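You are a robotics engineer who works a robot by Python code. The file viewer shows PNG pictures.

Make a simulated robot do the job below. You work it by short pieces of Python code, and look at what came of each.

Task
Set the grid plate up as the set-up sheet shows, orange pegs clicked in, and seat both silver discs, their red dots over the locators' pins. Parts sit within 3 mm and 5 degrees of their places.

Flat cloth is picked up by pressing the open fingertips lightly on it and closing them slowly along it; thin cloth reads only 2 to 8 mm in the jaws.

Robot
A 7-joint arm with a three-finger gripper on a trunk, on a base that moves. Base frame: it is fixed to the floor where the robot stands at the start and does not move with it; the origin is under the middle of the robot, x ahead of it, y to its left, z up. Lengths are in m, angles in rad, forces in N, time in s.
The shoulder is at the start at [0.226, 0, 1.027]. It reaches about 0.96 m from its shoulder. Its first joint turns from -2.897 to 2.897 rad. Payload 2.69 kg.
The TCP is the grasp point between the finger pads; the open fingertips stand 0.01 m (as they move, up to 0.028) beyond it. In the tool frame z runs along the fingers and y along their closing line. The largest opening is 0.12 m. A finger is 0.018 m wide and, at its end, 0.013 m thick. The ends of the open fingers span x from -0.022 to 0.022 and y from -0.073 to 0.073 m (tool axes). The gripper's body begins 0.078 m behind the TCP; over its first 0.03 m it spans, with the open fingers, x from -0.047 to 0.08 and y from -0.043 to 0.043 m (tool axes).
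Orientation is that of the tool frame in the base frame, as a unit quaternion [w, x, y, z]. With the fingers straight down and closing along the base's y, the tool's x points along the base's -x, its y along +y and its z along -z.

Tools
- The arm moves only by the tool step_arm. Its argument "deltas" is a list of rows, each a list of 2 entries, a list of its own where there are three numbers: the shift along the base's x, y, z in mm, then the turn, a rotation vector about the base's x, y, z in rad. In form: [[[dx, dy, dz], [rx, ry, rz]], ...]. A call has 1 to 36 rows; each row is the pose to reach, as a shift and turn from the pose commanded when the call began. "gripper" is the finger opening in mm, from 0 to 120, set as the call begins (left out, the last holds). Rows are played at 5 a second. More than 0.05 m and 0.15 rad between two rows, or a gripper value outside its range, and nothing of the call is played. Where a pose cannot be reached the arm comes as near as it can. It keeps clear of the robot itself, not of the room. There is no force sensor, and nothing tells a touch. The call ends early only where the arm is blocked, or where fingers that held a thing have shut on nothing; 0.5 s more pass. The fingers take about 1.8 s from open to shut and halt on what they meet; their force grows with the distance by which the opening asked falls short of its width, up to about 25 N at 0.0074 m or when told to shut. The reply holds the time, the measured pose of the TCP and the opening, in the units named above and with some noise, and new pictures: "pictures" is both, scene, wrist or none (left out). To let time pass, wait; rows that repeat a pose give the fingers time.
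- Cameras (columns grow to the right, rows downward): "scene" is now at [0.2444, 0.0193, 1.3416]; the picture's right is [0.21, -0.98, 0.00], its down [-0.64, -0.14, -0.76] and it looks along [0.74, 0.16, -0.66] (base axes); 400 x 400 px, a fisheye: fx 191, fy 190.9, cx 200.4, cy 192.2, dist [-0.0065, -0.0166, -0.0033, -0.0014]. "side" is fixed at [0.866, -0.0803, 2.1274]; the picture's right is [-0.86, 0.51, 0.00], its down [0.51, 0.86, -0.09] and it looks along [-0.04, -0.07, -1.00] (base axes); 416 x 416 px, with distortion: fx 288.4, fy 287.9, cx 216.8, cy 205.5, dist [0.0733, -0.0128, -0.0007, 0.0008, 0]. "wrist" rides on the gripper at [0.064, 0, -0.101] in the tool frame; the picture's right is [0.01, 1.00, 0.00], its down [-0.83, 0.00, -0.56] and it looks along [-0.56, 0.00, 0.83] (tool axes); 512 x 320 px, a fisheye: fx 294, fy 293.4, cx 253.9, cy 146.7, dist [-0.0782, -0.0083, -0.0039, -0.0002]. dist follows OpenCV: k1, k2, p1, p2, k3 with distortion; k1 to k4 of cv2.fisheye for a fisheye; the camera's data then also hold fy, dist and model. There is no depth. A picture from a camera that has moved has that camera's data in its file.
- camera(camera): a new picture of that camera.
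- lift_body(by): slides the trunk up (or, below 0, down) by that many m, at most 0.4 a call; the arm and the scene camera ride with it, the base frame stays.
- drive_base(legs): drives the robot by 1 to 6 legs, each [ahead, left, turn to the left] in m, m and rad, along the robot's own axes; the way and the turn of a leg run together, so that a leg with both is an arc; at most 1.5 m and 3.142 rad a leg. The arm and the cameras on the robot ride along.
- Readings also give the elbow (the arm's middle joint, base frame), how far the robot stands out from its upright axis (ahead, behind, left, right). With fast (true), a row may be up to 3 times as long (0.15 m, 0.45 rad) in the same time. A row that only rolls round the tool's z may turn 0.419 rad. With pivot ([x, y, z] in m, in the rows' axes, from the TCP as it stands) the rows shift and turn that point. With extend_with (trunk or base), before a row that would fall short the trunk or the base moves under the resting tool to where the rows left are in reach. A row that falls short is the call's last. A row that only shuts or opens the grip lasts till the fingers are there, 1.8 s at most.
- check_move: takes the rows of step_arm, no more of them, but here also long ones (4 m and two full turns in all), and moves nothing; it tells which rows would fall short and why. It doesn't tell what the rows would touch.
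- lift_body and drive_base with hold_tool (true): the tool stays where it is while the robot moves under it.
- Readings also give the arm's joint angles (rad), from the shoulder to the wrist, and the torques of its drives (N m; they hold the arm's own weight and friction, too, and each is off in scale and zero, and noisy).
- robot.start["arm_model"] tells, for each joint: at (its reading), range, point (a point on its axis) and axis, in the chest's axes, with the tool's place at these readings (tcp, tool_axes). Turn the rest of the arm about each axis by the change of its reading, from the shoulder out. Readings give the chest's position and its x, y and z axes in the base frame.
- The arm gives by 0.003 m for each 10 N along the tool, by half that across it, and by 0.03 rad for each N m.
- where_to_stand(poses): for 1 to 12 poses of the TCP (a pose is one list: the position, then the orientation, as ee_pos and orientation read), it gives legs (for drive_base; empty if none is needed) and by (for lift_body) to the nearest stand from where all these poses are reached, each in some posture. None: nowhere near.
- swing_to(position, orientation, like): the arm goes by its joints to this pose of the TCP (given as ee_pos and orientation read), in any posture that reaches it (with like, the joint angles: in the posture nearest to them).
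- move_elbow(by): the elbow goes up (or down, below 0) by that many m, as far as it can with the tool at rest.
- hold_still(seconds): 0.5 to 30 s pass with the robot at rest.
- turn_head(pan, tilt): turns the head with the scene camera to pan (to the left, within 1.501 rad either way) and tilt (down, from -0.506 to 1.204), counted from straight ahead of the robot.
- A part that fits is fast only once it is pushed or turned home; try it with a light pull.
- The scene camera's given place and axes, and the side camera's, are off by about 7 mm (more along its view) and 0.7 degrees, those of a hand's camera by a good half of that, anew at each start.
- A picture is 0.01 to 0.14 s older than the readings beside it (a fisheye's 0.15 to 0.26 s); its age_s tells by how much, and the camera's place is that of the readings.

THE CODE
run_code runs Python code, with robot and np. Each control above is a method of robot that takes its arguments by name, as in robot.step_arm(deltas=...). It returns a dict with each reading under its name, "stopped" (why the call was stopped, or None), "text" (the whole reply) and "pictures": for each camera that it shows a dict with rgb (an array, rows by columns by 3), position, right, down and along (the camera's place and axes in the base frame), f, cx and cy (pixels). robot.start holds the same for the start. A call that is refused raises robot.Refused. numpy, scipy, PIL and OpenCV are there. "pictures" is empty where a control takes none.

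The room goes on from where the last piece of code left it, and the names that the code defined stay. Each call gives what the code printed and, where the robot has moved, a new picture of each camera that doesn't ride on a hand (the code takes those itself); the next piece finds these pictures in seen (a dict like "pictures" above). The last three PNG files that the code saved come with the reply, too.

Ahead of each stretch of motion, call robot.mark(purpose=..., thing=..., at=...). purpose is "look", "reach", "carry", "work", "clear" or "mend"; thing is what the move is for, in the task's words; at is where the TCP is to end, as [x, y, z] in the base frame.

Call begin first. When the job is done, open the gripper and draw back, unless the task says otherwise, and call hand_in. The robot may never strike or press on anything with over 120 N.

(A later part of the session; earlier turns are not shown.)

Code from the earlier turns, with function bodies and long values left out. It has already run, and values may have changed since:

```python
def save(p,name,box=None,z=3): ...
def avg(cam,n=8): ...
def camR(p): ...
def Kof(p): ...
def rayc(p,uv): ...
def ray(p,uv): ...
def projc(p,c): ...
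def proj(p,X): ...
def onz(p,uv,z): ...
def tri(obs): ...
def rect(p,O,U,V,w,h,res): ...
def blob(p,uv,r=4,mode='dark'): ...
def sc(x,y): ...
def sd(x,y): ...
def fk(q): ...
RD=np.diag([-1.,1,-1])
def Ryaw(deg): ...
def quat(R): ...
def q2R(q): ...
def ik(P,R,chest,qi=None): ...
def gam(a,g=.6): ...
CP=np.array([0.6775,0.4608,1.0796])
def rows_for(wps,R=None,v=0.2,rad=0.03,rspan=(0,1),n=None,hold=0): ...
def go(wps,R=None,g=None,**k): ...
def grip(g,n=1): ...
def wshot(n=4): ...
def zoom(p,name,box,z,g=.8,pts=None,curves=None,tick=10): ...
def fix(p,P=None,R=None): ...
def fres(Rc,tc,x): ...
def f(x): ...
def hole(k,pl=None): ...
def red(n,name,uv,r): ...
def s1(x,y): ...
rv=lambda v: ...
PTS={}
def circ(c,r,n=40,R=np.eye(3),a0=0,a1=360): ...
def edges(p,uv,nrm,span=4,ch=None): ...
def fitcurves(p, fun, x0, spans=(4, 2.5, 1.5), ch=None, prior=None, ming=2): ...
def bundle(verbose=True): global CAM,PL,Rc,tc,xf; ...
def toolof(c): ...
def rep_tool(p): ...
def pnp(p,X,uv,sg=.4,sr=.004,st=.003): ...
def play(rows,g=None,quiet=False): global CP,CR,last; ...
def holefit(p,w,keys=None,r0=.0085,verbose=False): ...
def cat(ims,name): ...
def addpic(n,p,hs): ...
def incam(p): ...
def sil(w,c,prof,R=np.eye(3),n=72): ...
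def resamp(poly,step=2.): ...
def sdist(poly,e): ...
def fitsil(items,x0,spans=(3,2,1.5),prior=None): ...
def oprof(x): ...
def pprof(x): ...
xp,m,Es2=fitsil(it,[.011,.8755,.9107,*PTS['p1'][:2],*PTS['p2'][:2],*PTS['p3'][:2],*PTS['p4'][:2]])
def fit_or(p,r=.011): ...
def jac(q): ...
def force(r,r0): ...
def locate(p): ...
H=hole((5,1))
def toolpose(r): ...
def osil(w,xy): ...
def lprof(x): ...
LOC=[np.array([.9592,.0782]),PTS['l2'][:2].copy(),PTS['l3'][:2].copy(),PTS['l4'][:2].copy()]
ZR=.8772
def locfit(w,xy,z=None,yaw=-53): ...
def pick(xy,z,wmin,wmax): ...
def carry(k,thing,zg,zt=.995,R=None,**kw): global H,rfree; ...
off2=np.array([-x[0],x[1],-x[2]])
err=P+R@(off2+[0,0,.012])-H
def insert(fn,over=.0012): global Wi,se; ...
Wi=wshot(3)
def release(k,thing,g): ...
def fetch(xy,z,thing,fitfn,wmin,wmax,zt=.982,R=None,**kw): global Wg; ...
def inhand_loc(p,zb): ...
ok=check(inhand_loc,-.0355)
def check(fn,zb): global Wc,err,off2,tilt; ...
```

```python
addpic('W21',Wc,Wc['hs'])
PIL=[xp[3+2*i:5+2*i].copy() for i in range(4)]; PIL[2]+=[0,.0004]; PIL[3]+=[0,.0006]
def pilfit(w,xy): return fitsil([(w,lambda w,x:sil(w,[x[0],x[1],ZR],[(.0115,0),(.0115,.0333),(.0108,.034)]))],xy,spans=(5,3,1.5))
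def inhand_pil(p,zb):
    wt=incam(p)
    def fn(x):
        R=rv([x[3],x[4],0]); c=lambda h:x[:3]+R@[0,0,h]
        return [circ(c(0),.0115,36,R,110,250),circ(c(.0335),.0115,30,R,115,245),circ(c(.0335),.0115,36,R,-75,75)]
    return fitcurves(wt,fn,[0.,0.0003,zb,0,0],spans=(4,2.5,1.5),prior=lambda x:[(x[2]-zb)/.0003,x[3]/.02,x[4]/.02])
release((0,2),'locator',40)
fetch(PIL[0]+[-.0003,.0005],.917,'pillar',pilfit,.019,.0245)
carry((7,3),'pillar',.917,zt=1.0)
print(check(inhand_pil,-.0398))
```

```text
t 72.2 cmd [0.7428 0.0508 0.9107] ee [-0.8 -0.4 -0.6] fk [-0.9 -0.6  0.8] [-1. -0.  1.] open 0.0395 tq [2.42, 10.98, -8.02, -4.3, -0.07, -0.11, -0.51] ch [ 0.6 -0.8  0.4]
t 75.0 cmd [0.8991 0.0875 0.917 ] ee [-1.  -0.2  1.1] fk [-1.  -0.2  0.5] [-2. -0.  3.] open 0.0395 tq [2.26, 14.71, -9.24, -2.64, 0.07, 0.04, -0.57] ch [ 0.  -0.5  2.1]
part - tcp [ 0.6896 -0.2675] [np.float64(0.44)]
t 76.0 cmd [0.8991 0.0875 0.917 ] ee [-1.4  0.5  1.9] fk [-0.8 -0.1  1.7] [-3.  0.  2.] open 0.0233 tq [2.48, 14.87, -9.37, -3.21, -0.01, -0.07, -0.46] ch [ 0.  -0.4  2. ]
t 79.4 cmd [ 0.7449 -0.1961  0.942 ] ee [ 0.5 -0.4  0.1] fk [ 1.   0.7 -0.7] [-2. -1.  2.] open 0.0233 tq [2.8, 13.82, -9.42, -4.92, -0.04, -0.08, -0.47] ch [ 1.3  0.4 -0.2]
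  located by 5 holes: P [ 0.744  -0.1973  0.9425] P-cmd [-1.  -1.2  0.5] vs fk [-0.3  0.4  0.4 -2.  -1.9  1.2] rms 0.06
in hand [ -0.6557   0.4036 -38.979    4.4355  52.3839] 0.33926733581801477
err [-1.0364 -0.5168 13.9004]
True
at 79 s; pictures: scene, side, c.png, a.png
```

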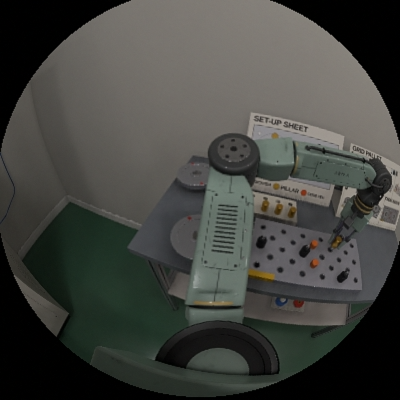

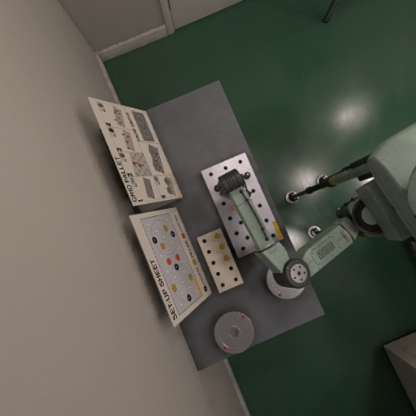

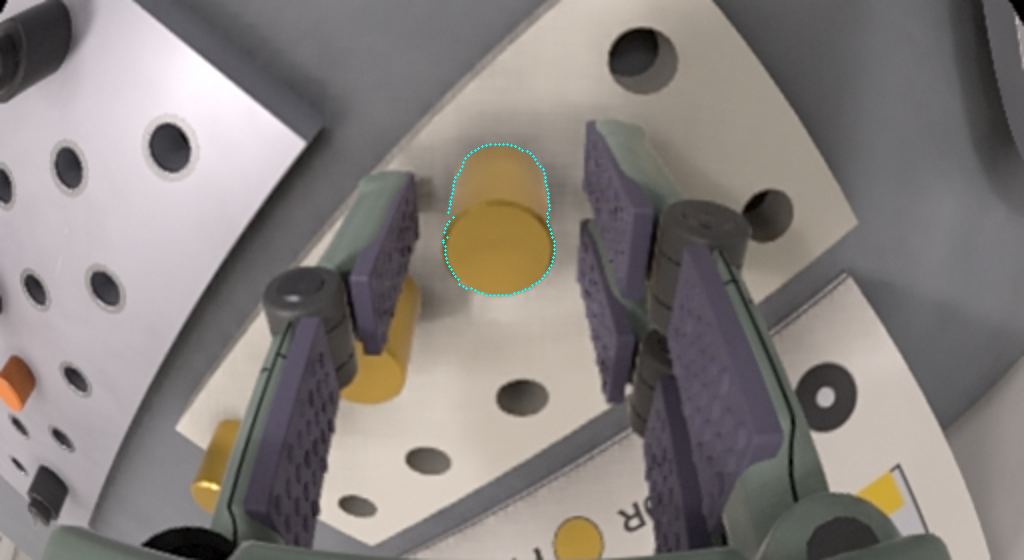

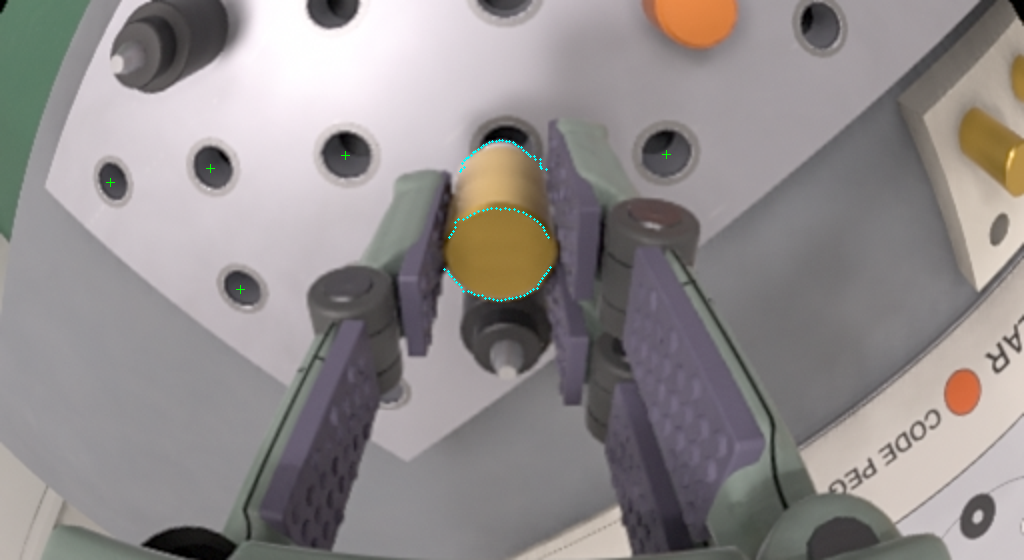

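```python
x1,m1,e1=inhand_pil(Wg,-.0398); x2,m2,e2=inhand_pil(Wc,-.0405); print(x1*1000,m1,x2*1000,m2)
cat([zoom(Wg,None,(210,50,290,160),8,.7),zoom(Wc,None,(210,50,290,160),8,.7)],'a.png')
```

```text
[ -0.9909   0.118  -37.5549  -0.3927 -11.4869] 0.23678236054703844 [ -0.6923   0.4082 -38.9211   4.4809  52.5229] 0.34301331724541617
at 79 s; pictures: a.png
```

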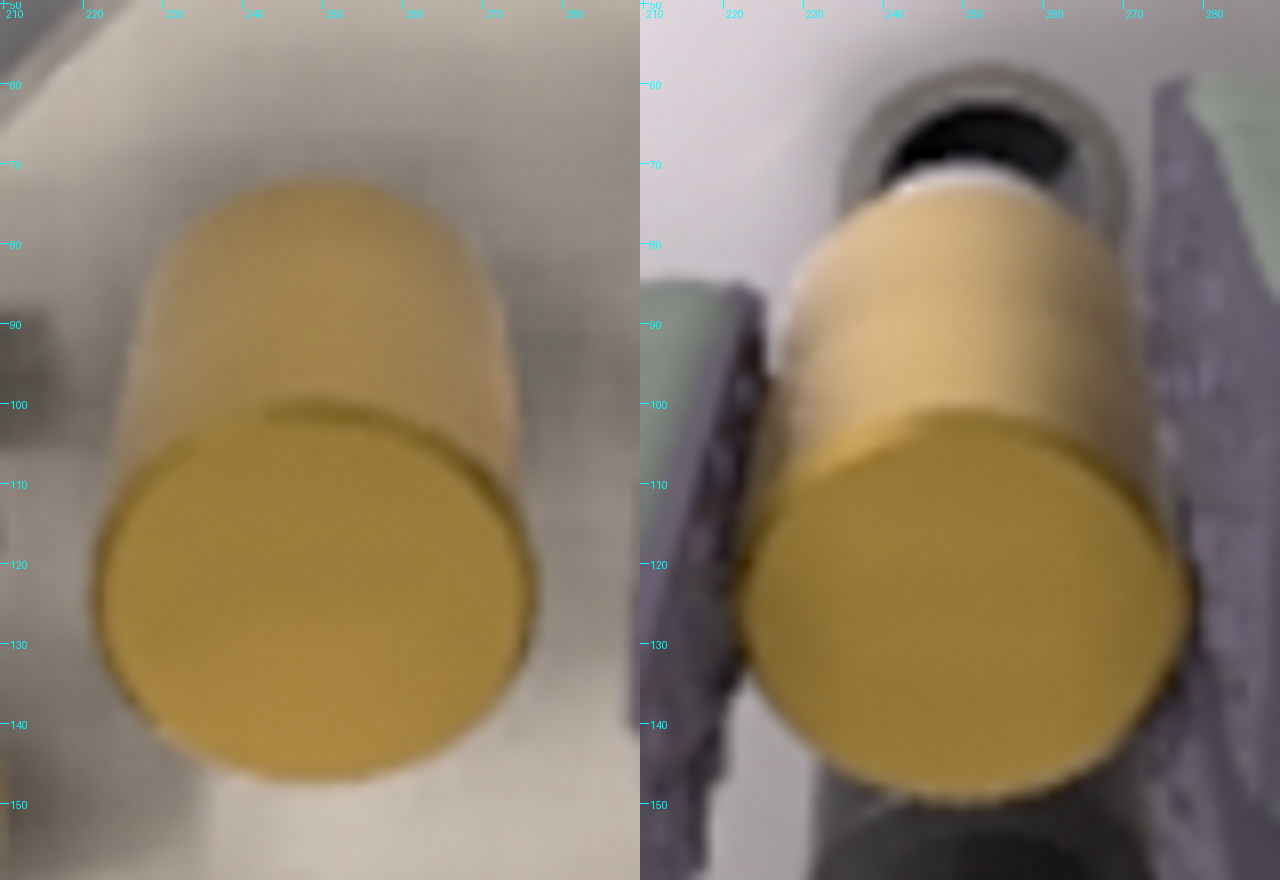

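```python
def inhand_pil(p,zb):
    wt=incam(p)
    def fn(x):
        R=rv([x[3],x[4],0]); c=lambda h:x[:3]+R@[0,0,h]
        return [circ(c(0),.0115,36,R,115,245),circ(c(.0335),.0115,40,R,-85,85)]
    return fitcurves(wt,fn,[0.,0.0003,zb,0,0],spans=(4,2.5,1.5),ch=[1,0,-1],prior=lambda x:list(np.repeat([(x[2]-zb)/.004,x[3]/.05,x[4]/.05],12)))
wt=incam(Wc); c_=proj(wt,circ([0,0,-.006],.0115,12)); tg=np.gradient(c_,axis=0); print('normal inward?',((np.c_[-tg[:,1],tg[:,0]]*(c_.mean(0)-c_)).sum(1)>0).all())
sg=1 if ((np.c_[-tg[:,1],tg[:,0]]*(c_.mean(0)-c_)).sum(1)>0).all() else -1
def inhand_pil(p,zb):
    wt=incam(p)
    def fn(x):
        R=rv([x[3],x[4],0]); c=lambda h:x[:3]+R@[0,0,h]
        return [circ(c(0),.0115,36,R,115,245),circ(c(.0335),.0115,40,R,-85,85)]
    return fitcurves(wt,fn,[0.,0.0003,zb,0,0],spans=(4,2.5,1.5),ch=[sg,0,-sg],prior=lambda x:list(np.repeat([(x[2]-zb)/.004,x[3]/.05,x[4]/.05],12)))
if check(inhand_pil,-.0395): print(insert(inhand_pil,.002))
```

```text
normal inward? False
  located by 5 holes: P [ 0.744  -0.1973  0.9425] P-cmd [-1.  -1.2  0.5] vs fk [-0.3  0.4  0.3 -2.  -1.9  1.2] rms 0.06
in hand [ -0.2705   0.2661 -38.4672  -4.8135  11.305 ] 0.16503295744628588
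err [-0.912  -0.91   14.4092]
t 80.8 cmd [ 0.7455 -0.1956  0.9137] ee [-1.1 -0.6  4.3] fk [-0.9 -0.4  4.8] [-4. -0.  3.] open 0.0233 tq [2.52, 10.92, -5.9, -3.0, 0.11, 0.16, -0.56] ch [-0.6 -0.2  0.6]
F [-0.4  0.9 10.4]
  located by 5 holes: P [ 0.7447 -0.1958  0.9169] P-cmd [-0.8 -0.2  3.2] vs fk [ 0.3 -0.2 -1.1  0.1  0.2 -1.5] rms 0.08
seat err [-0.1874  0.5354  1.2438] in hand [ -0.3178   0.227  -38.2098  -5.5351   5.0647] 0.11070113339761577
True
at 81 s; pictures: scene, side, a.png, b.png
```

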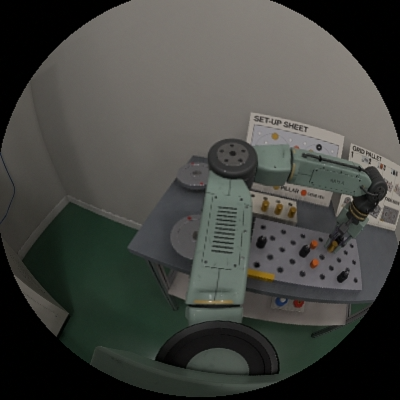

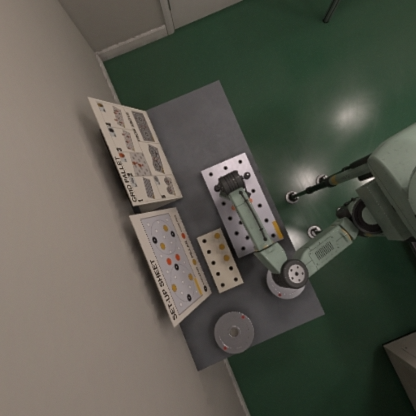

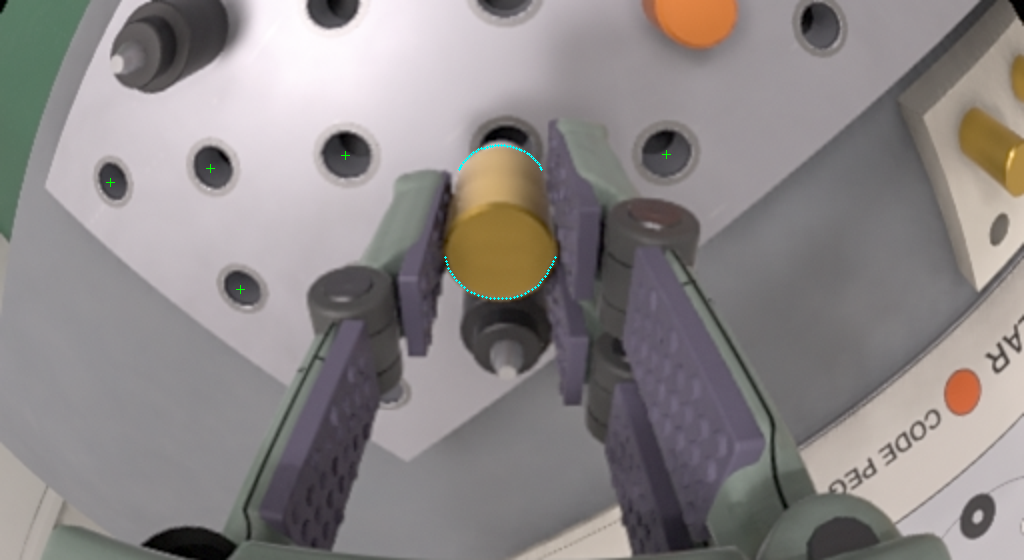

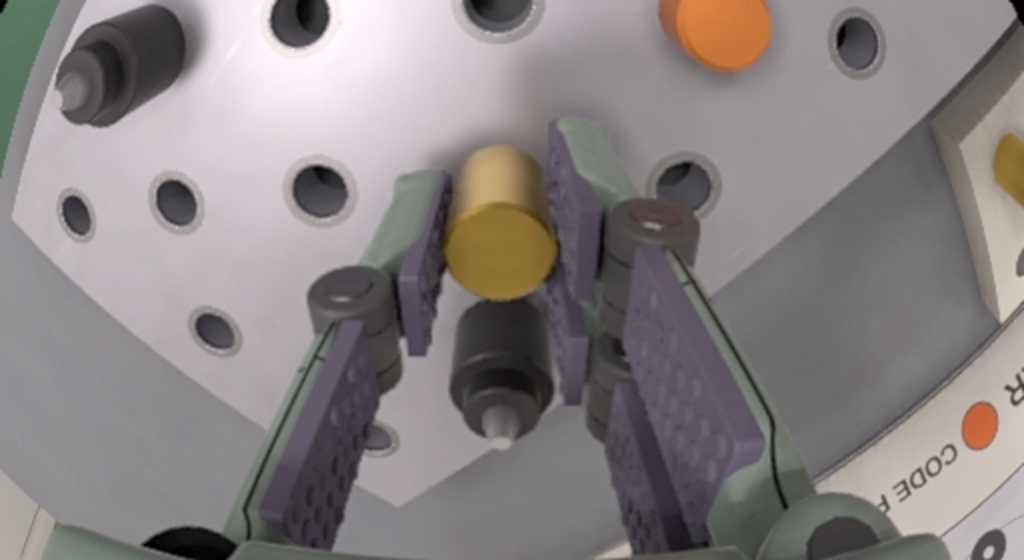

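```python
release((7,3),'pillar',40)
fetch(PIL[1]+[0,.0005],.917,'pillar',pilfit,.019,.0245)
carry((9,1),'pillar',.917,zt=1.0)
if check(inhand_pil,-.0395): print(insert(inhand_pil,.001))
```

```text
t 81.6 cmd [ 0.7455 -0.1956  0.9137] ee [-1.5  1.4  0.3] fk [-0.9 -0.3  0.5] [-3. -3.  1.] open 0.0394 tq [2.46, 14.03, -8.92, -4.11, -0.09, -0.1, -0.49] ch [-0.1 -0.5  0.3]
t 85.3 cmd [0.8925 0.0379 0.917 ] ee [-0.8 -1.3  0.5] fk [ 0.1 -1.9  0.9] [-1.  1.  2.] open 0.0394 tq [1.96, 14.75, -9.49, -2.91, 0.03, -0.04, -0.53] ch [-0.1 -0.5  0.1]
part - tcp [0.019  2.0781] [np.float64(0.54)]
t 86.3 cmd [0.8925 0.0379 0.917 ] ee [-1.3 -1.3  0.8] fk [-0.4 -1.1  0.9] [-0.  1.  4.] open 0.0233 tq [2.69, 14.74, -9.44, -3.12, -0.05, -0.06, -0.49] ch [-0.2 -0.4  0.2]
t 90.0 cmd [ 0.6664 -0.2564  0.942 ] ee [-1.  -0.2  0.3] fk [-1.3  0.2  0.1] [-0.  2.  4.] open 0.0233 tq [2.75, 13.65, -9.58, -5.27, 0.01, -0.1, -0.4] ch [-0.2 -0.5  1. ]
  located by 4 holes: P [ 0.6657 -0.256   0.9448] P-cmd [-0.7  0.5  2.8] vs fk [ 0.4 -0.4 -1.3  0.6  0.3  2.7] rms 0.05
in hand [ -1.3719   0.244  -37.9443  -3.6344   6.5827] 0.14494362769900326
err [-1.4267  1.7307 17.2557]
t 91.4 cmd [ 0.6673 -0.2575  0.9141] ee [-1.9 -0.3  3.3] fk [-0.6  0.   3.8] [-1. -0.  4.] open 0.0233 tq [3.22, 11.28, -6.59, -3.43, -0.43, 0.06, -0.46] ch [-0.1  0.1  1.3]
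F [1.9 0.  8.6]
  located by 4 holes: P [ 0.6663 -0.2574  0.9167] P-cmd [-0.9  0.1  2.5] vs fk [ 0.3 -0.5 -1.5 -0.4  0.1 -1.3] rms 0.05
seat err [-0.7033  0.2483  1.5358] in hand [ -1.4063   0.2423 -37.6525  -4.5933   1.212 ] 0.07295611366790397
True
at 91 s; pictures: scene, side, c.png, a.png, b.png
```

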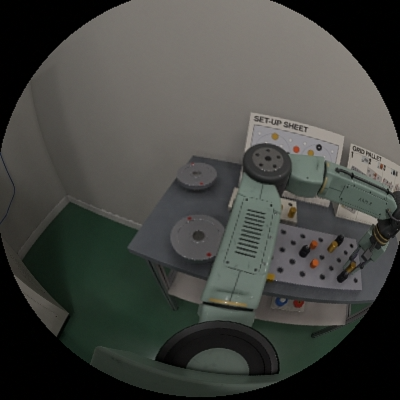

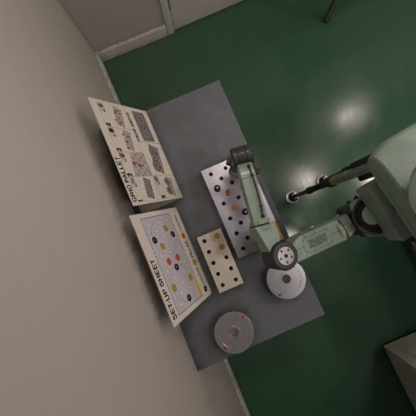

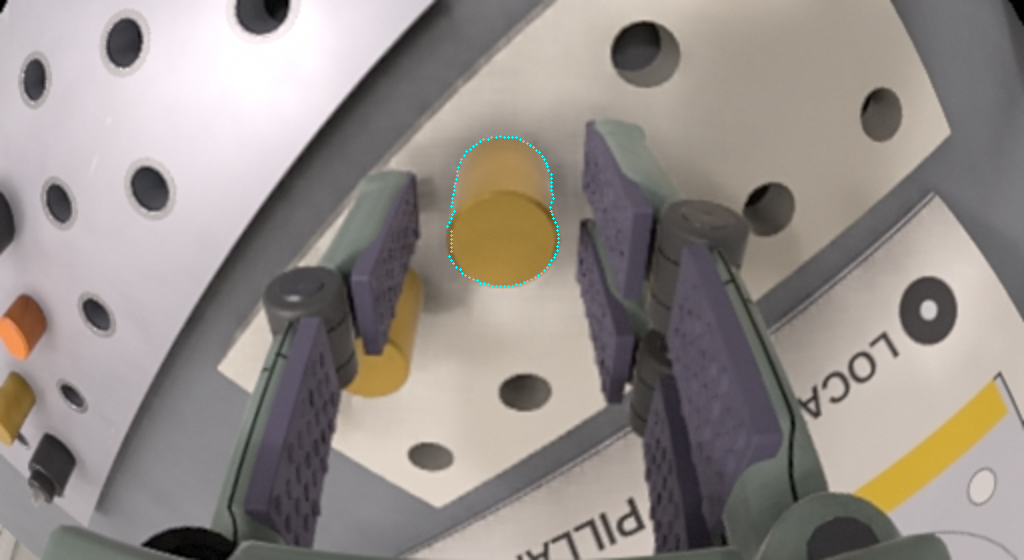

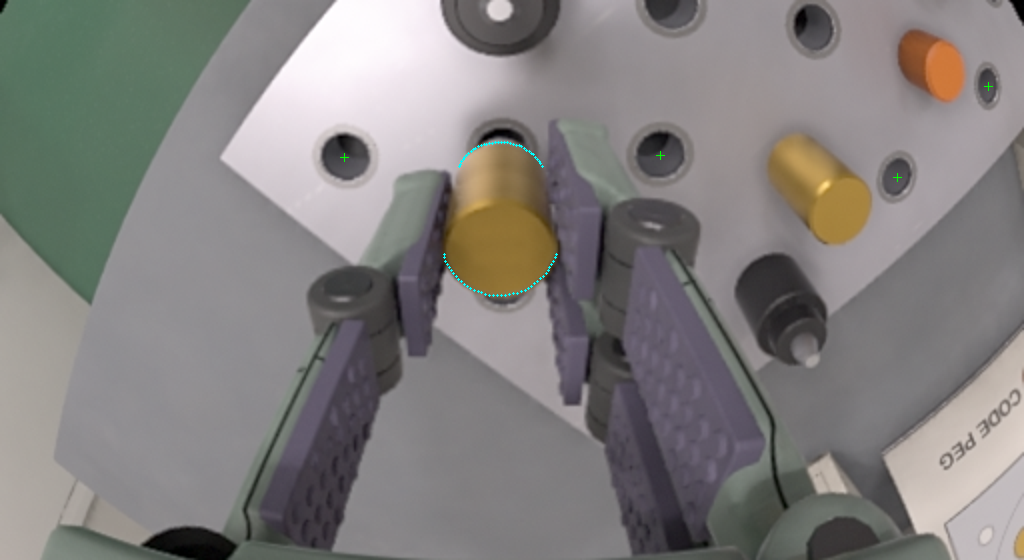

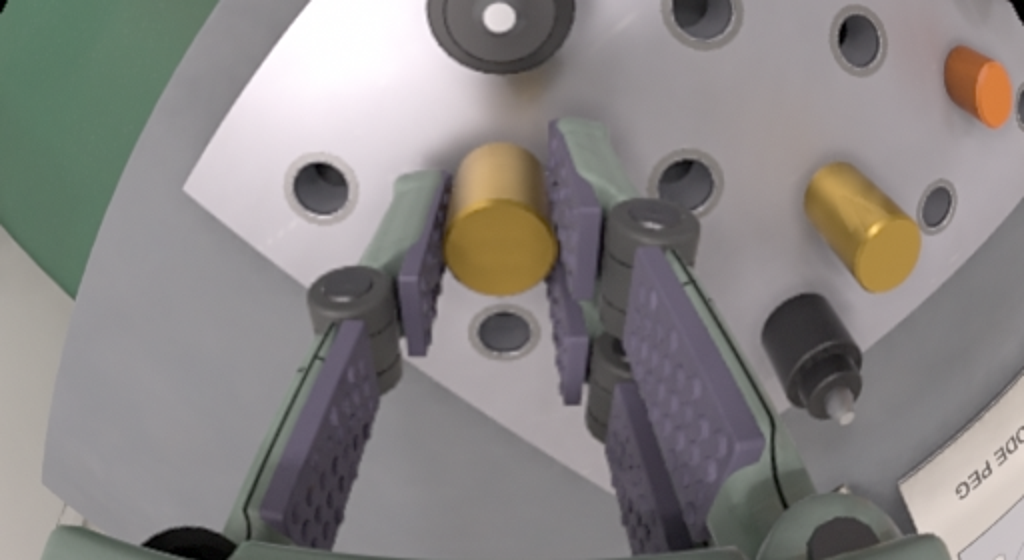

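```python
def inhand_pil(p,zb):
    wt=incam(p)
    def fn(x):
        R=rv([x[3],x[4],0]); c=lambda h:x[:3]+R@[0,0,h]
        return [circ(c(0),.01165,36,R,115,245),circ(c(.0339),.01165,40,R,-85,85)]
    return fitcurves(wt,fn,[0.,0.0003,zb,0,0],spans=(4,2.5,1.5),ch=[sg,0,-sg],prior=lambda x:list(np.repeat([(x[2]-zb)/.004,x[3]/.05,x[4]/.05],12)))
release((9,1),'pillar',40)
fetch(PIL[2]+[.0003,.0005],.917,'pillar',pilfit,.019,.0245)
carry((2,4),'pillar',.917,zt=.99)
if check(inhand_pil,-.0395): print(insert(inhand_pil,.0015))
```

```text
t 92.2 cmd [ 0.6673 -0.2575  0.9141] ee [-0.4  0.9 -0.7] fk [-1.4 -0.  -0.8] [-0.  1.  1.] open 0.0398 tq [2.34, 13.9, -9.09, -4.43, -0.1, -0.06, -0.49] ch [ 0.2 -0.2  1. ]
t 96.3 cmd [ 0.8857 -0.0116  0.917 ] ee [ 0.6 -1.5  0.1] fk [ 0.3 -0.2 -0. ] [-1.  1.  4.] open 0.0398 tq [2.7, 15.33, -9.28, -3.06, 0.04, -0.07, -0.46] ch [ 0.2 -0.2  1.1]
part - tcp [-0.1828  0.2147] [np.float64(0.55)]
t 97.3 cmd [ 0.8857 -0.0116  0.917 ] ee [0.  0.6 0.5] fk [ 0.1 -1.   0.9] [-1.  0.  1.] open 0.0233 tq [2.19, 14.57, -9.13, -2.86, -0.07, -0.19, -0.5] ch [ 0.1 -0.2  1.1]
t 99.2 cmd [ 0.8024 -0.0271  0.942 ] ee [-0.2 -0.4 -1.9] fk [-0.2  0.7 -1.7] [-1.  2.  5.] open 0.0233 tq [2.34, 13.46, -9.59, -3.94, -0.1, -0.05, -0.49] ch [0.5 0.1 0.6]
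  located by 9 holes: P [ 0.8019 -0.0269  0.9419] P-cmd [-0.6  0.3 -0.1] vs fk [-0.1 -0.4 -1.8 -0.4 -0.4  1.5] rms 0.09
in hand [ -0.7117   0.2267 -39.2527  -5.6444   4.5596] 0.11180385700097646
err [-0.9069  0.9425 13.0116]
t 100.6 cmd [ 0.803  -0.0277  0.915 ] ee [-0.2 -0.1  3.2] fk [-0.2 -0.   2.8] [-0. -0.  3.] open 0.0233 tq [2.93, 11.43, -7.02, -3.3, -0.04, 0.07, -0.46] ch [0.1 0.3 0.8]
F [-0.3  0.6  7.4]
  located by 8 holes: P [ 0.8028 -0.028   0.9176] P-cmd [-0.2 -0.3  2.7] vs fk [ 0.3 -0.2 -0.1 -0.  -0.2 -0.1] rms 0.1
seat err [ 0.1305 -0.1151  1.1672] in hand [ -0.6545   0.1637 -39.2962  -7.3415   1.2359] 0.11575664936748273
True
at 101 s; pictures: scene, side, c.png, a.png, b.png
```

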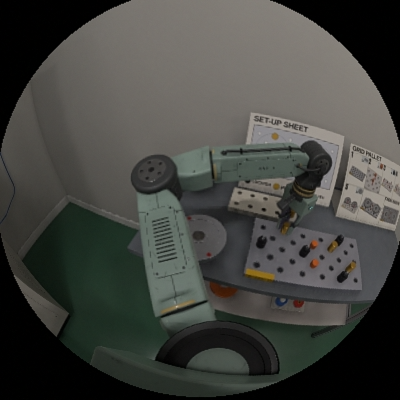

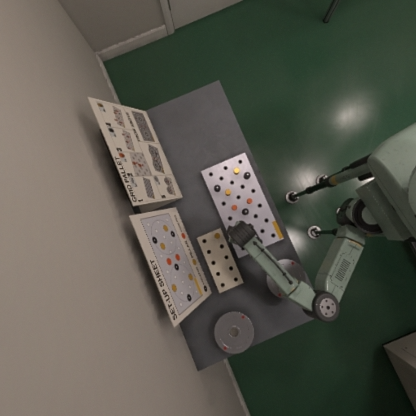

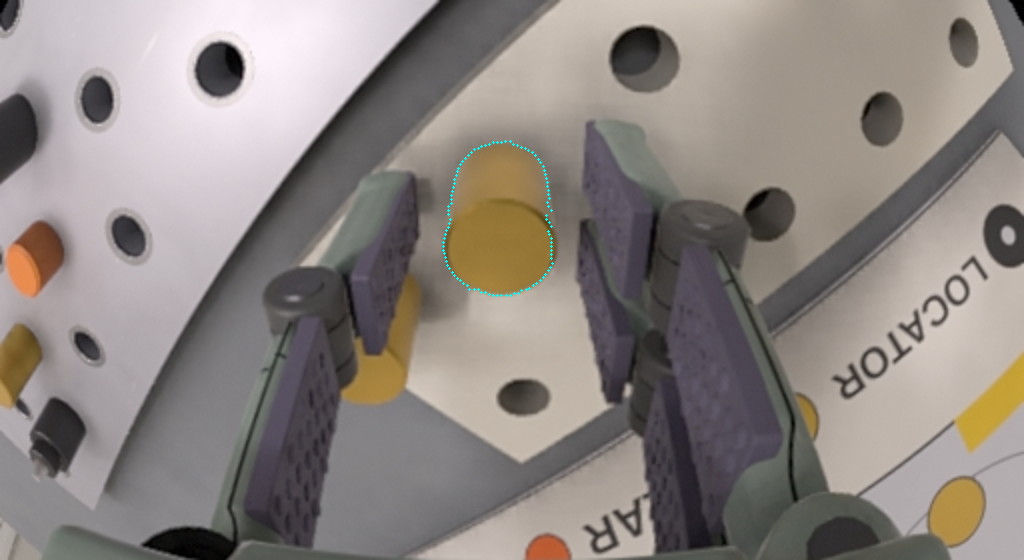

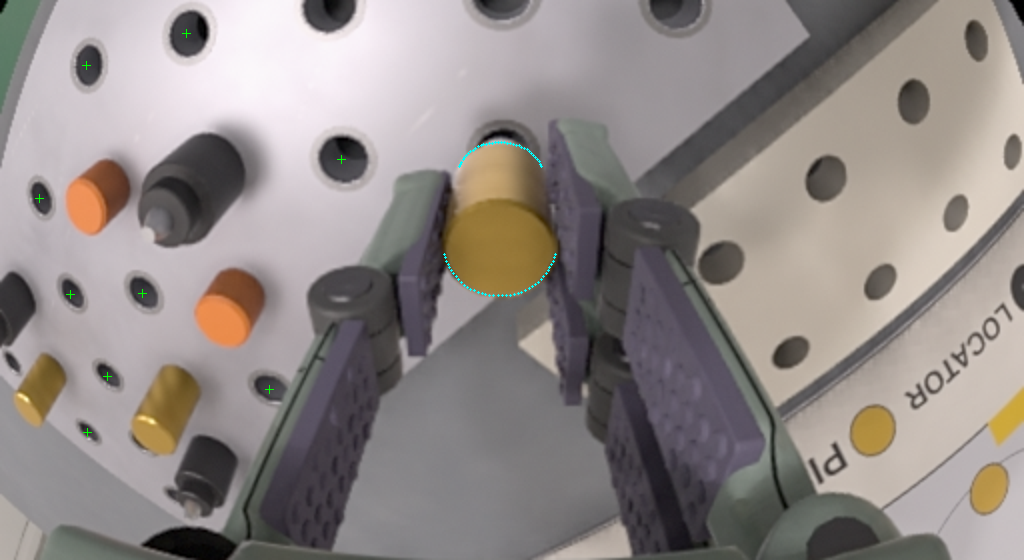

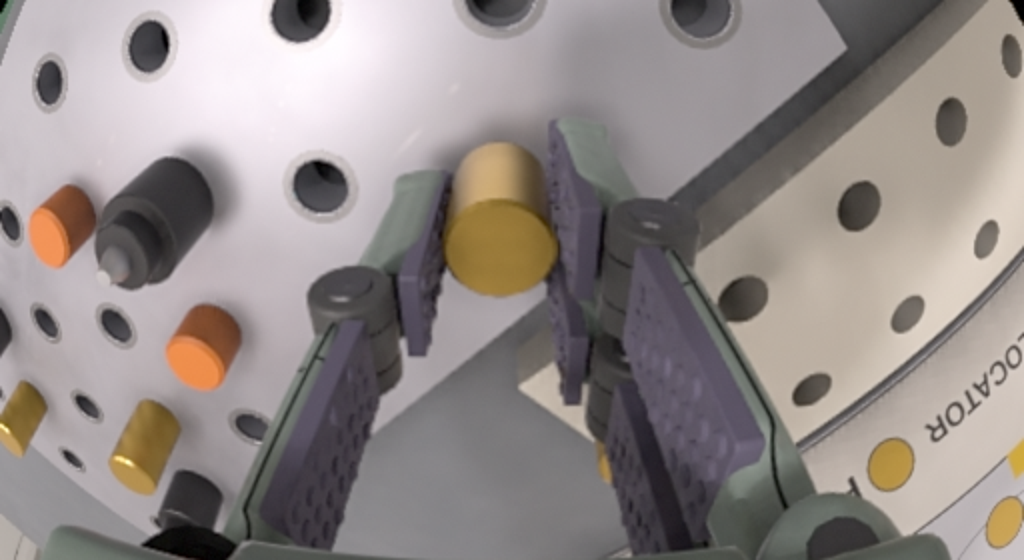

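```python
W22=Wi; addpic('W22',Wi,Wi['hs'])
release((2,4),'pillar',40)
fetch(PIL[3]+[.0003,.0005],.917,'pillar',pilfit,.019,.0245,zt=.975)
carry((2,0),'pillar',.917,zt=1.0)
if check(inhand_pil,-.0395): print(insert(inhand_pil,.0015))
```

```text
t 101.4 cmd [ 0.803  -0.0277  0.915 ] ee [ 0.3 -0.9 -0.2] fk [-0.   0.4 -0.5] [-0. -0.  4.] open 0.0397 tq [2.21, 12.65, -9.16, -3.48, -0.03, -0.09, -0.47] ch [0.4 0.1 0.5]
t 103.5 cmd [ 0.8788 -0.0611  0.917 ] ee [-0.   0.6  0.8] fk [0.8 0.7 0.9] [-2. -0.  4.] open 0.0397 tq [1.78, 15.22, -9.63, -2.76, -0.08, -0.07, -0.5] ch [0.3 0.2 0.9]
part - tcp [-0.5325 -0.8382] [np.float64(0.79)]
t 104.4 cmd [ 0.8788 -0.0611  0.917 ] ee [-0.   0.7  0.8] fk [0.9 0.6 0.8] [-2. -0.  4.] open 0.0233 tq [2.22, 15.08, -9.41, -3.49, -0.02, -0.1, -0.45] ch [0.4 0.1 0.8]
t 107.2 cmd [ 0.6636 -0.0089  0.942 ] ee [-1.2 -0.2 -0.2] fk [-0.8 -0.9 -0.7] [-0.  1.  3.] open 0.0233 tq [2.81, 9.84, -7.49, -5.84, -0.06, -0.07, -0.47] ch [0.4 0.2 1.1]
  located by 5 holes: P [ 0.6628 -0.0103  0.9421] P-cmd [-0.8 -1.4  0.1] vs fk [-0.5 -0.8  0.1  0.  -0.5  0.8] rms 0.13
in hand [  0.1774   0.2491 -39.2298  -2.4638   3.596 ] 0.07192014487928632
err [-0.5023 -1.3709 13.2925]
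t 108.6 cmd [ 0.6639 -0.0081  0.9149] ee [-0.8 -0.3  3.2] fk [-1.  -0.6  2.3] [-5. -1.  3.] open 0.0233 tq [2.37, 9.33, -5.11, -4.13, 0.1, -0.24, -0.57] ch [-0.6  0.   0.6]
F [-0.6 -0.7  8.9]
  located by 3 holes: P [ 0.6636 -0.0086  0.9164] P-cmd [-0.3 -0.5  1.5] vs fk [ 0.3 -0.3 -0.7  0.7  0.2 -0.8] rms 0.04
seat err [ 0.3134  0.1574 -0.0251] in hand [  0.1653   0.2354 -39.2447  -2.3264   1.751 ] 0.07230266860500639
True
at 109 s; pictures: scene, side, c.png, a.png, b.png
```

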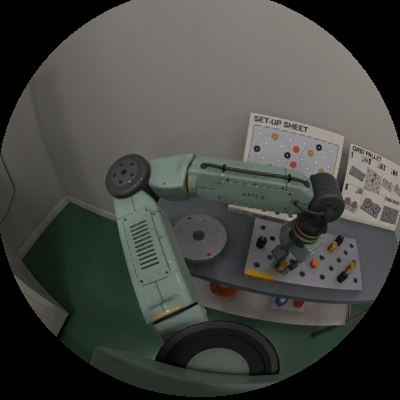

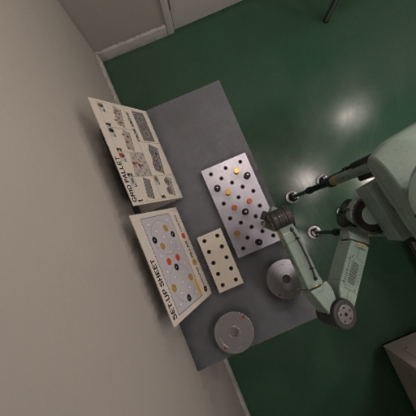

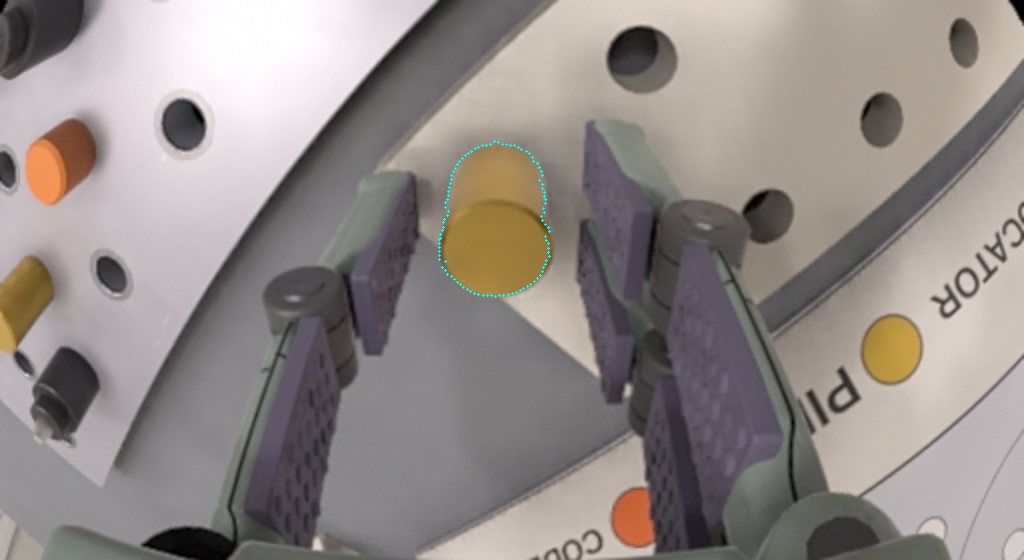

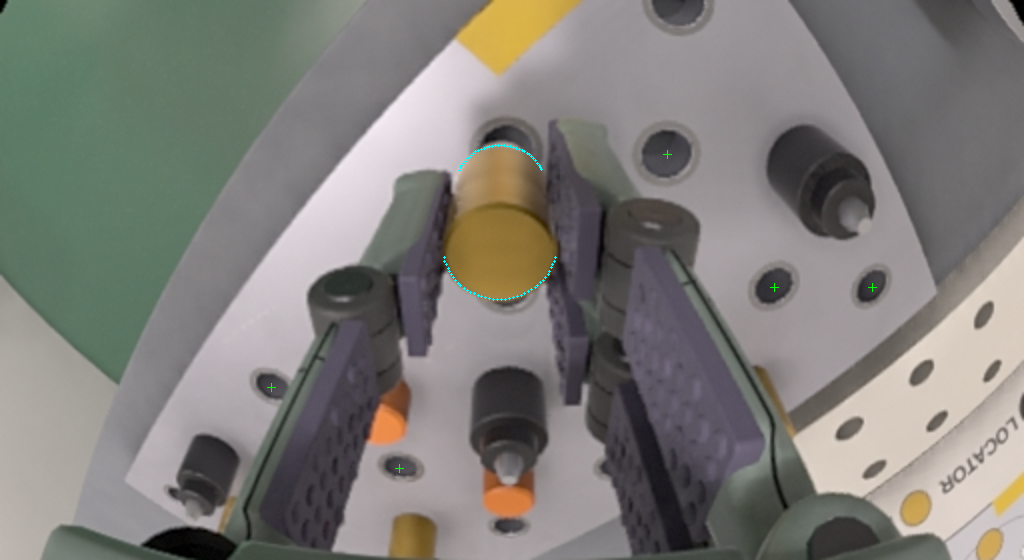

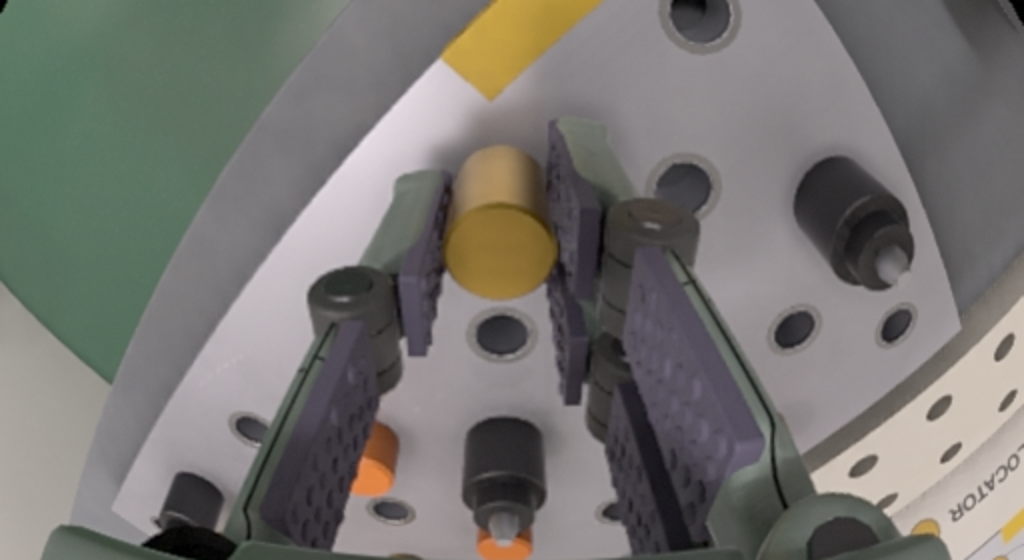

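```python
addpic('W23',Wc,Wc['hs'])
bundle()
ims=[]
for n,d,arcs,low in(('W11','d2',(160,350),(200,300)),('W2','d2',(130,260),(180,250)),('W1','d1',(100,350),(70,160)),('W0','d1',(0,359),(120,210)),('W1','d2',(0,359),(110,200))):
    c=CAM[n]; C0=(PTS[d+'n']+PTS[d+'f'])/2
    x,m,e=fitcurves(c,lambda x:[circ([x[0],x[1],C0[2]],x[2],60,np.eye(3),*arcs),circ([x[0],x[1],C0[2]],x[3],50),circ([x[0],x[1],C0[2]-x[4]],x[2],40,np.eye(3),*low)],[*C0[:2],.084,.019,.02],spans=(4,2.5,1.5))
    print(n,d,C0,(x[:2]-C0[:2])*1000,x[2:]*1000,m, np.degrees(np.arctan2(*(PTS[d+'f']-PTS[d+'n'])[1::-1])))
    b=(max(0,int(e[:,0].min()-8)),int(e[:,1].min()-8),min(512,int(e[:,0].max()+8)),int(e[:,1].max()+8)); ims.append(zoom(c,None,b,5,.8,curves=[e]))
cat(ims[:3],'a.png')
```

```text
S0 32 rms 0.1 max d2f 0.32 [-0.1  0.2  0.1  0.1  0.1 -0. ]
S1 34 rms 0.21 max rk2 1.19 [ 0.1 -0.1 -0.1  0.  -0.1  0.1]
D0 44 rms 0.13 max rk3 0.49 [-0.  -0.  -0.   0.   0.  -0.1]
W0 12 rms 0.26 max p1 0.64 [-0.7 -0.1 -0.  -0.  -0.  -0.1]
W1 5 rms 0.1 max (0, 2) 0.16 [-2.3  0.1 -0.6 -0.1 -0.5  0.3]
W2 15 rms 0.18 max (4, 4) 0.59 [ 1.   0.9  0.8 -0.3  1.5  0.2]
W3 8 rms 0.24 max rk1 0.54 [-0.1 -0.   1.3  0.6  0.2  0. ]
W6 16 rms 0.1 max o2 0.31 [ 0.3 -0.2  0.8  0.3 -0.2  0.3]
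W4 4 rms 0.27 max rk3 0.46 [ 0.1 -0.5 -0.5  0.2 -0.7  0.6]
W7 14 rms 0.04 max (8, 2) 0.1 [ 0.8  0.5 -2.4 -0.5 -1.   0.4]
W10 13 rms 0.05 max (8, 4) 0.14 [-0.4 -0.   0.3  0.4 -0.1 -0.5]
W13 20 rms 0.07 max (10, 4) 0.18 [ 0.8 -0.5  0.2 -0.1  0.9 -1. ]
W11 5 rms 0.17 max l3 0.39 [-0.6  0.2 -0.4 -0.4  0.2 -0.2]
W20 7 rms 0.09 max (10, 2) 0.22 [ 0.7  0.3 -0.3 -0.2  0.2 -1.5]
W21 11 rms 0.07 max (6, 2) 0.16 [-0.3 -0.3 -0.5 -0.   0.4  0.1]
W22 8 rms 0.1 max (6, 4) 0.27 [ 0.4 -0.   0.1  0.  -0.2 -0. ]
W23 5 rms 0.12 max (1, 1) 0.26 [-1.2 -1.3 -0.   0.1 -0.4  0.7]
handeye [ -1.3992 -11.3264   3.0258  -2.2821   2.233    1.106 ] [0.7617 0.9913 1.1097 0.5215 0.1564 0.9443]
plate [ 0.6728  0.0605  0.8775 -0.1302  0.035 ] -7.461910715476461 35.005508382661574 [0.4681 0.3753 0.9853 1.119  0.0468]
d1f [0.7835 0.2758 0.9042] [0.8 0.6 1.2]
d1n [0.6694 0.1947 0.9042] [0.7 0.6 1.2]
d2f [1.0818 0.3388 0.9039] [0.8 0.6 1.1]
d2n [0.9578 0.2737 0.9038] [0.7 0.6 1.1]
l2 [0.9527 0.0284 0.9198] [0.8 0.9 1.4]
l3 [ 0.9456 -0.0204  0.9198] [0.8 1.1 1.4]
l4 [ 0.9387 -0.0703  0.9198] [1.  1.4 1.4]
o1 [0.9063 0.1364 0.8872] [0.7 0.4 1.3]
o2 [0.9656 0.1281 0.8871] [0.8 0.4 1.2]
p1 [0.8992 0.087  0.9109] [0.7 0.5 1.4]
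p2 [0.8923 0.0379 0.9109] [0.7 0.8 1.4]
p3 [ 0.8855 -0.0118  0.9109] [0.8 1.1 1.4]
p4 [ 0.8786 -0.0612  0.9109] [0.8 1.3 1.4]
rk1 [0.8849 0.1645 0.8763] [0.7 0.4 1.4]
rk2 [ 0.8507 -0.0835  0.8764] [1.  1.4 1.4]
rk3 [0.994  0.1497 0.8763] [1.2 0.5 1.4]
W11 d2 [1.0198 0.3063 0.9038] [-0.4286 -0.6708] [79.7957 17.7741 18.0265] 0.129145467358101 27.677498872356516
W2 d2 [1.0198 0.3063 0.9038] [-0.9546 -0.8498] [79.8321 17.7033 18.0257] 0.13748280072796934 27.677498872356516
W1 d1 [0.7264 0.2352 0.9042] [-0.3433  0.9954] [79.9864 17.7903 17.9941] 0.11658130596581982 35.39408668252969
W0 d1 [0.7264 0.2352 0.9042] [-0.7309  0.0486] [80.1994 17.6106 17.6797] 0.17002609701705995 35.39408668252969
W1 d2 [1.0198 0.3063 0.9038] [-1.2524  0.5384] [80.2258 17.5778 18.0747] 0.14034561264887996 27.677498872356516
at 109 s; pictures: a.png
```

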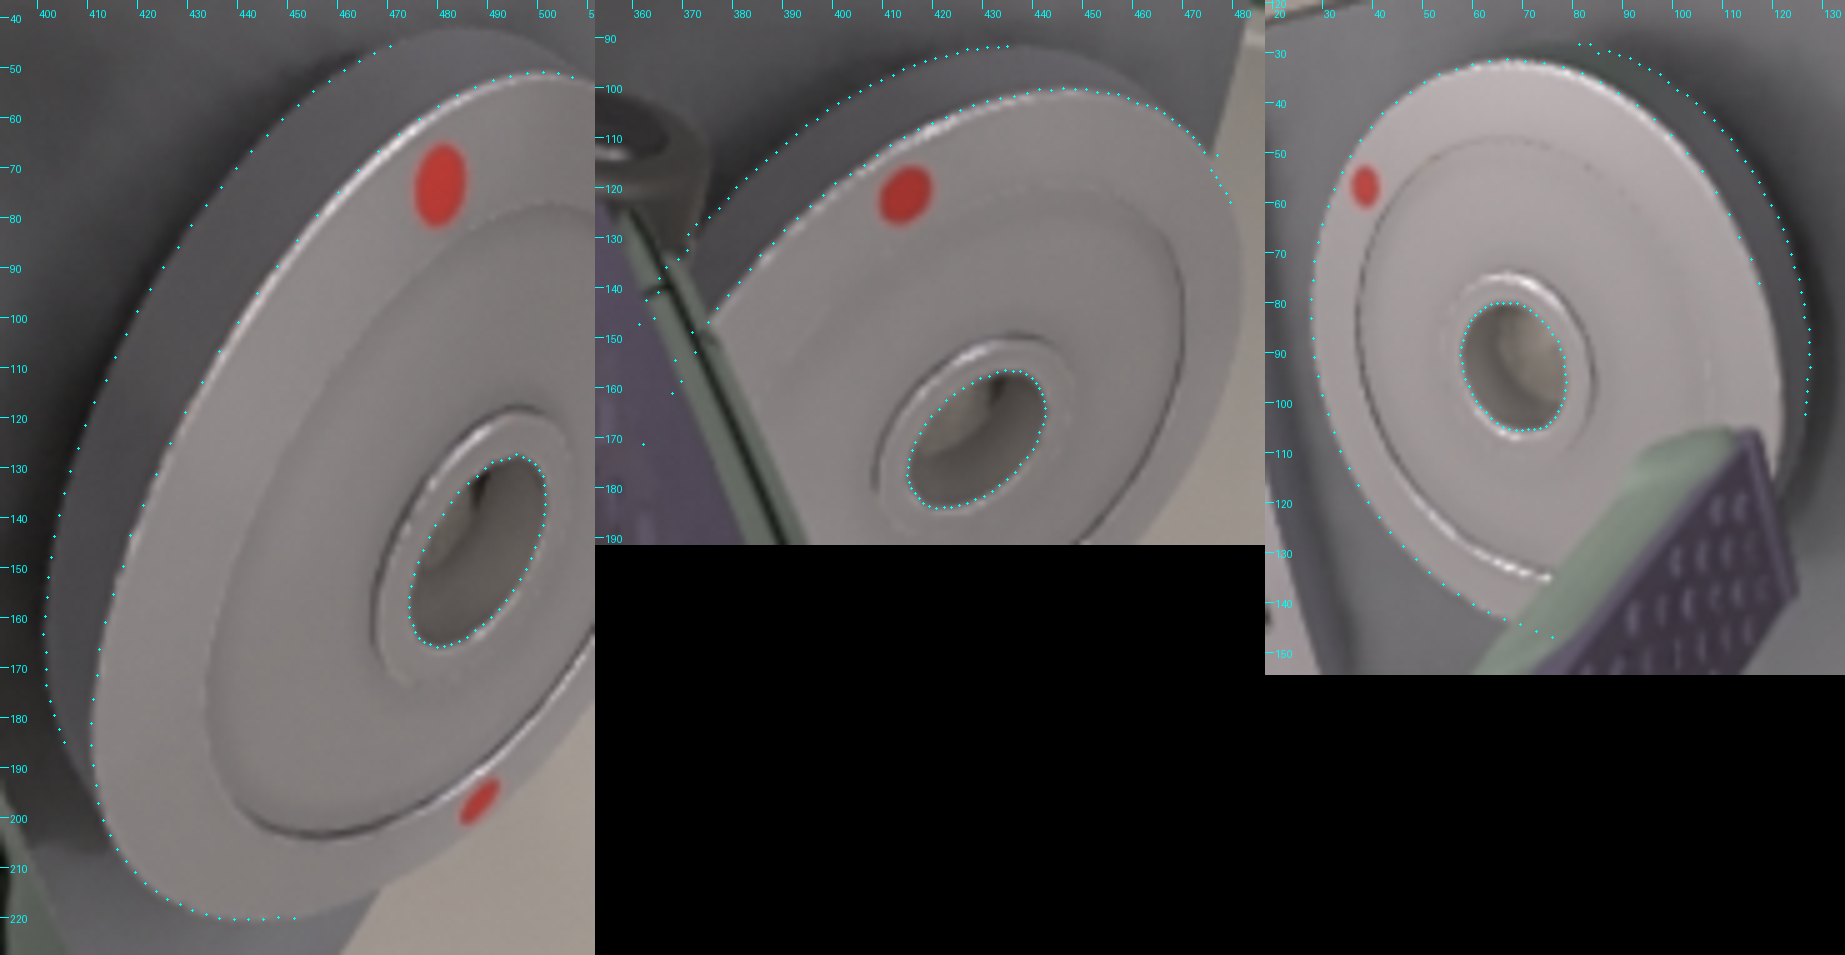

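```python
# rack holes as extra landmarks
RH={}
c=CAM['W22']
for nm,xy_ in [('o1',PTS['o1'][:2]),('o2',PTS['o2'][:2])]+[('p%d'%(i+1),PIL[i]) for i in range(4)]+[('l%d'%(i+1),LOC[i]) for i in range(4)]: RH[nm]=np.array([*xy_,.8772])
for n in('W22','W23','W21'):
    for nm,h in RH.items():
        uv=proj(CAM[n],h)[0]
        if not(10<uv[0]<505 and 10<uv[1]<250): continue
        try: x,m,e=fitcurves(CAM[n],lambda x:[circ([x[0],x[1],h[2]],x[2],36)],[*h[:2],.0086],spans=(3,2,1.5),ch=[1/3]*3,ming=6)
        except Exception: continue
        if len(e)>33 and m<.25: print(n,nm,((x-[*h[:2],0])*1000).round(2),round(m,2))
ZD=.9038; RG_=.0475
def dvec(deg): return np.array([np.cos(np.radians(deg)),np.sin(np.radians(deg)),0])
C1=np.array([.7260,.2355,ZD]); psi=35.4-45
G=C1+RG_*dvec(psi+90); G[2]=.914; print(G)
release((2,0),'pillar',40)
robot.mark(purpose='reach',thing='silver disc',at=G.tolist())
go([[CP[0],CP[1],.985],[G[0],G[1],.985],[G[0],G[1],.943]],Ryaw(psi),g=78,v=.17,rad=.028,rspan=(.12,.88))
W30=wshot(3); w=fix(W30)
zoom(W30,'a.png',(0,0,512,320),3,.8,curves=[proj(w,circ(C1,.08,120)),proj(w,circ(C1,.0176))],pts=proj(w,[PTS['d1n'],PTS['d1f']]),tick=20)
```

```text
W22 p1 [0.26 0.61 8.96] 0.05
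W22 p2 [0.22 0.75 8.98] 0.07
W22 p3 [0.34 0.81 8.91] 0.12
W22 l1 [-0.18  1.22  8.96] 0.04
W22 l2 [-0.49  1.44  8.98] 0.06
W22 l3 [-0.48  0.87  8.9 ] 0.1
W23 p1 [-1.18  0.29  8.74] 0.06
W23 p2 [-0.95  0.6   8.77] 0.05
W23 p3 [-0.79  0.87  8.71] 0.07
W23 l1 [-1.86  1.01  8.62] 0.05
W23 l2 [-1.97  1.39  8.71] 0.05
W23 l3 [-1.8   0.88  8.68] 0.04
W21 o1 [-0.95  0.38  8.92] 0.07
W21 o2 [-1.04  0.52  8.82] 0.04
[0.7339 0.2823 0.914 ]
t 109.8 cmd [ 0.6639 -0.0081  0.9149] ee [ 0.2  1.5 -0.3] fk [-1.4  0.8 -1. ] [-4. -2.  3.] open 0.0394 tq [2.79, 10.43, -7.14, -4.92, -0.06, -0.11, -0.51] ch [-0.4  0.   0.4]
t 113.3 cmd [0.7339 0.2823 0.943 ] ee [-0.6 -0.9  0. ] fk [-1.4 -0.5 -0.8] [ 3.  1. -2.] open 0.0774 tq [2.12, 11.05, -8.14, -4.3, 0.05, -0.03, -0.54] ch [-0.4  0.   0.6]
at 113 s; pictures: scene, side, a.png
```

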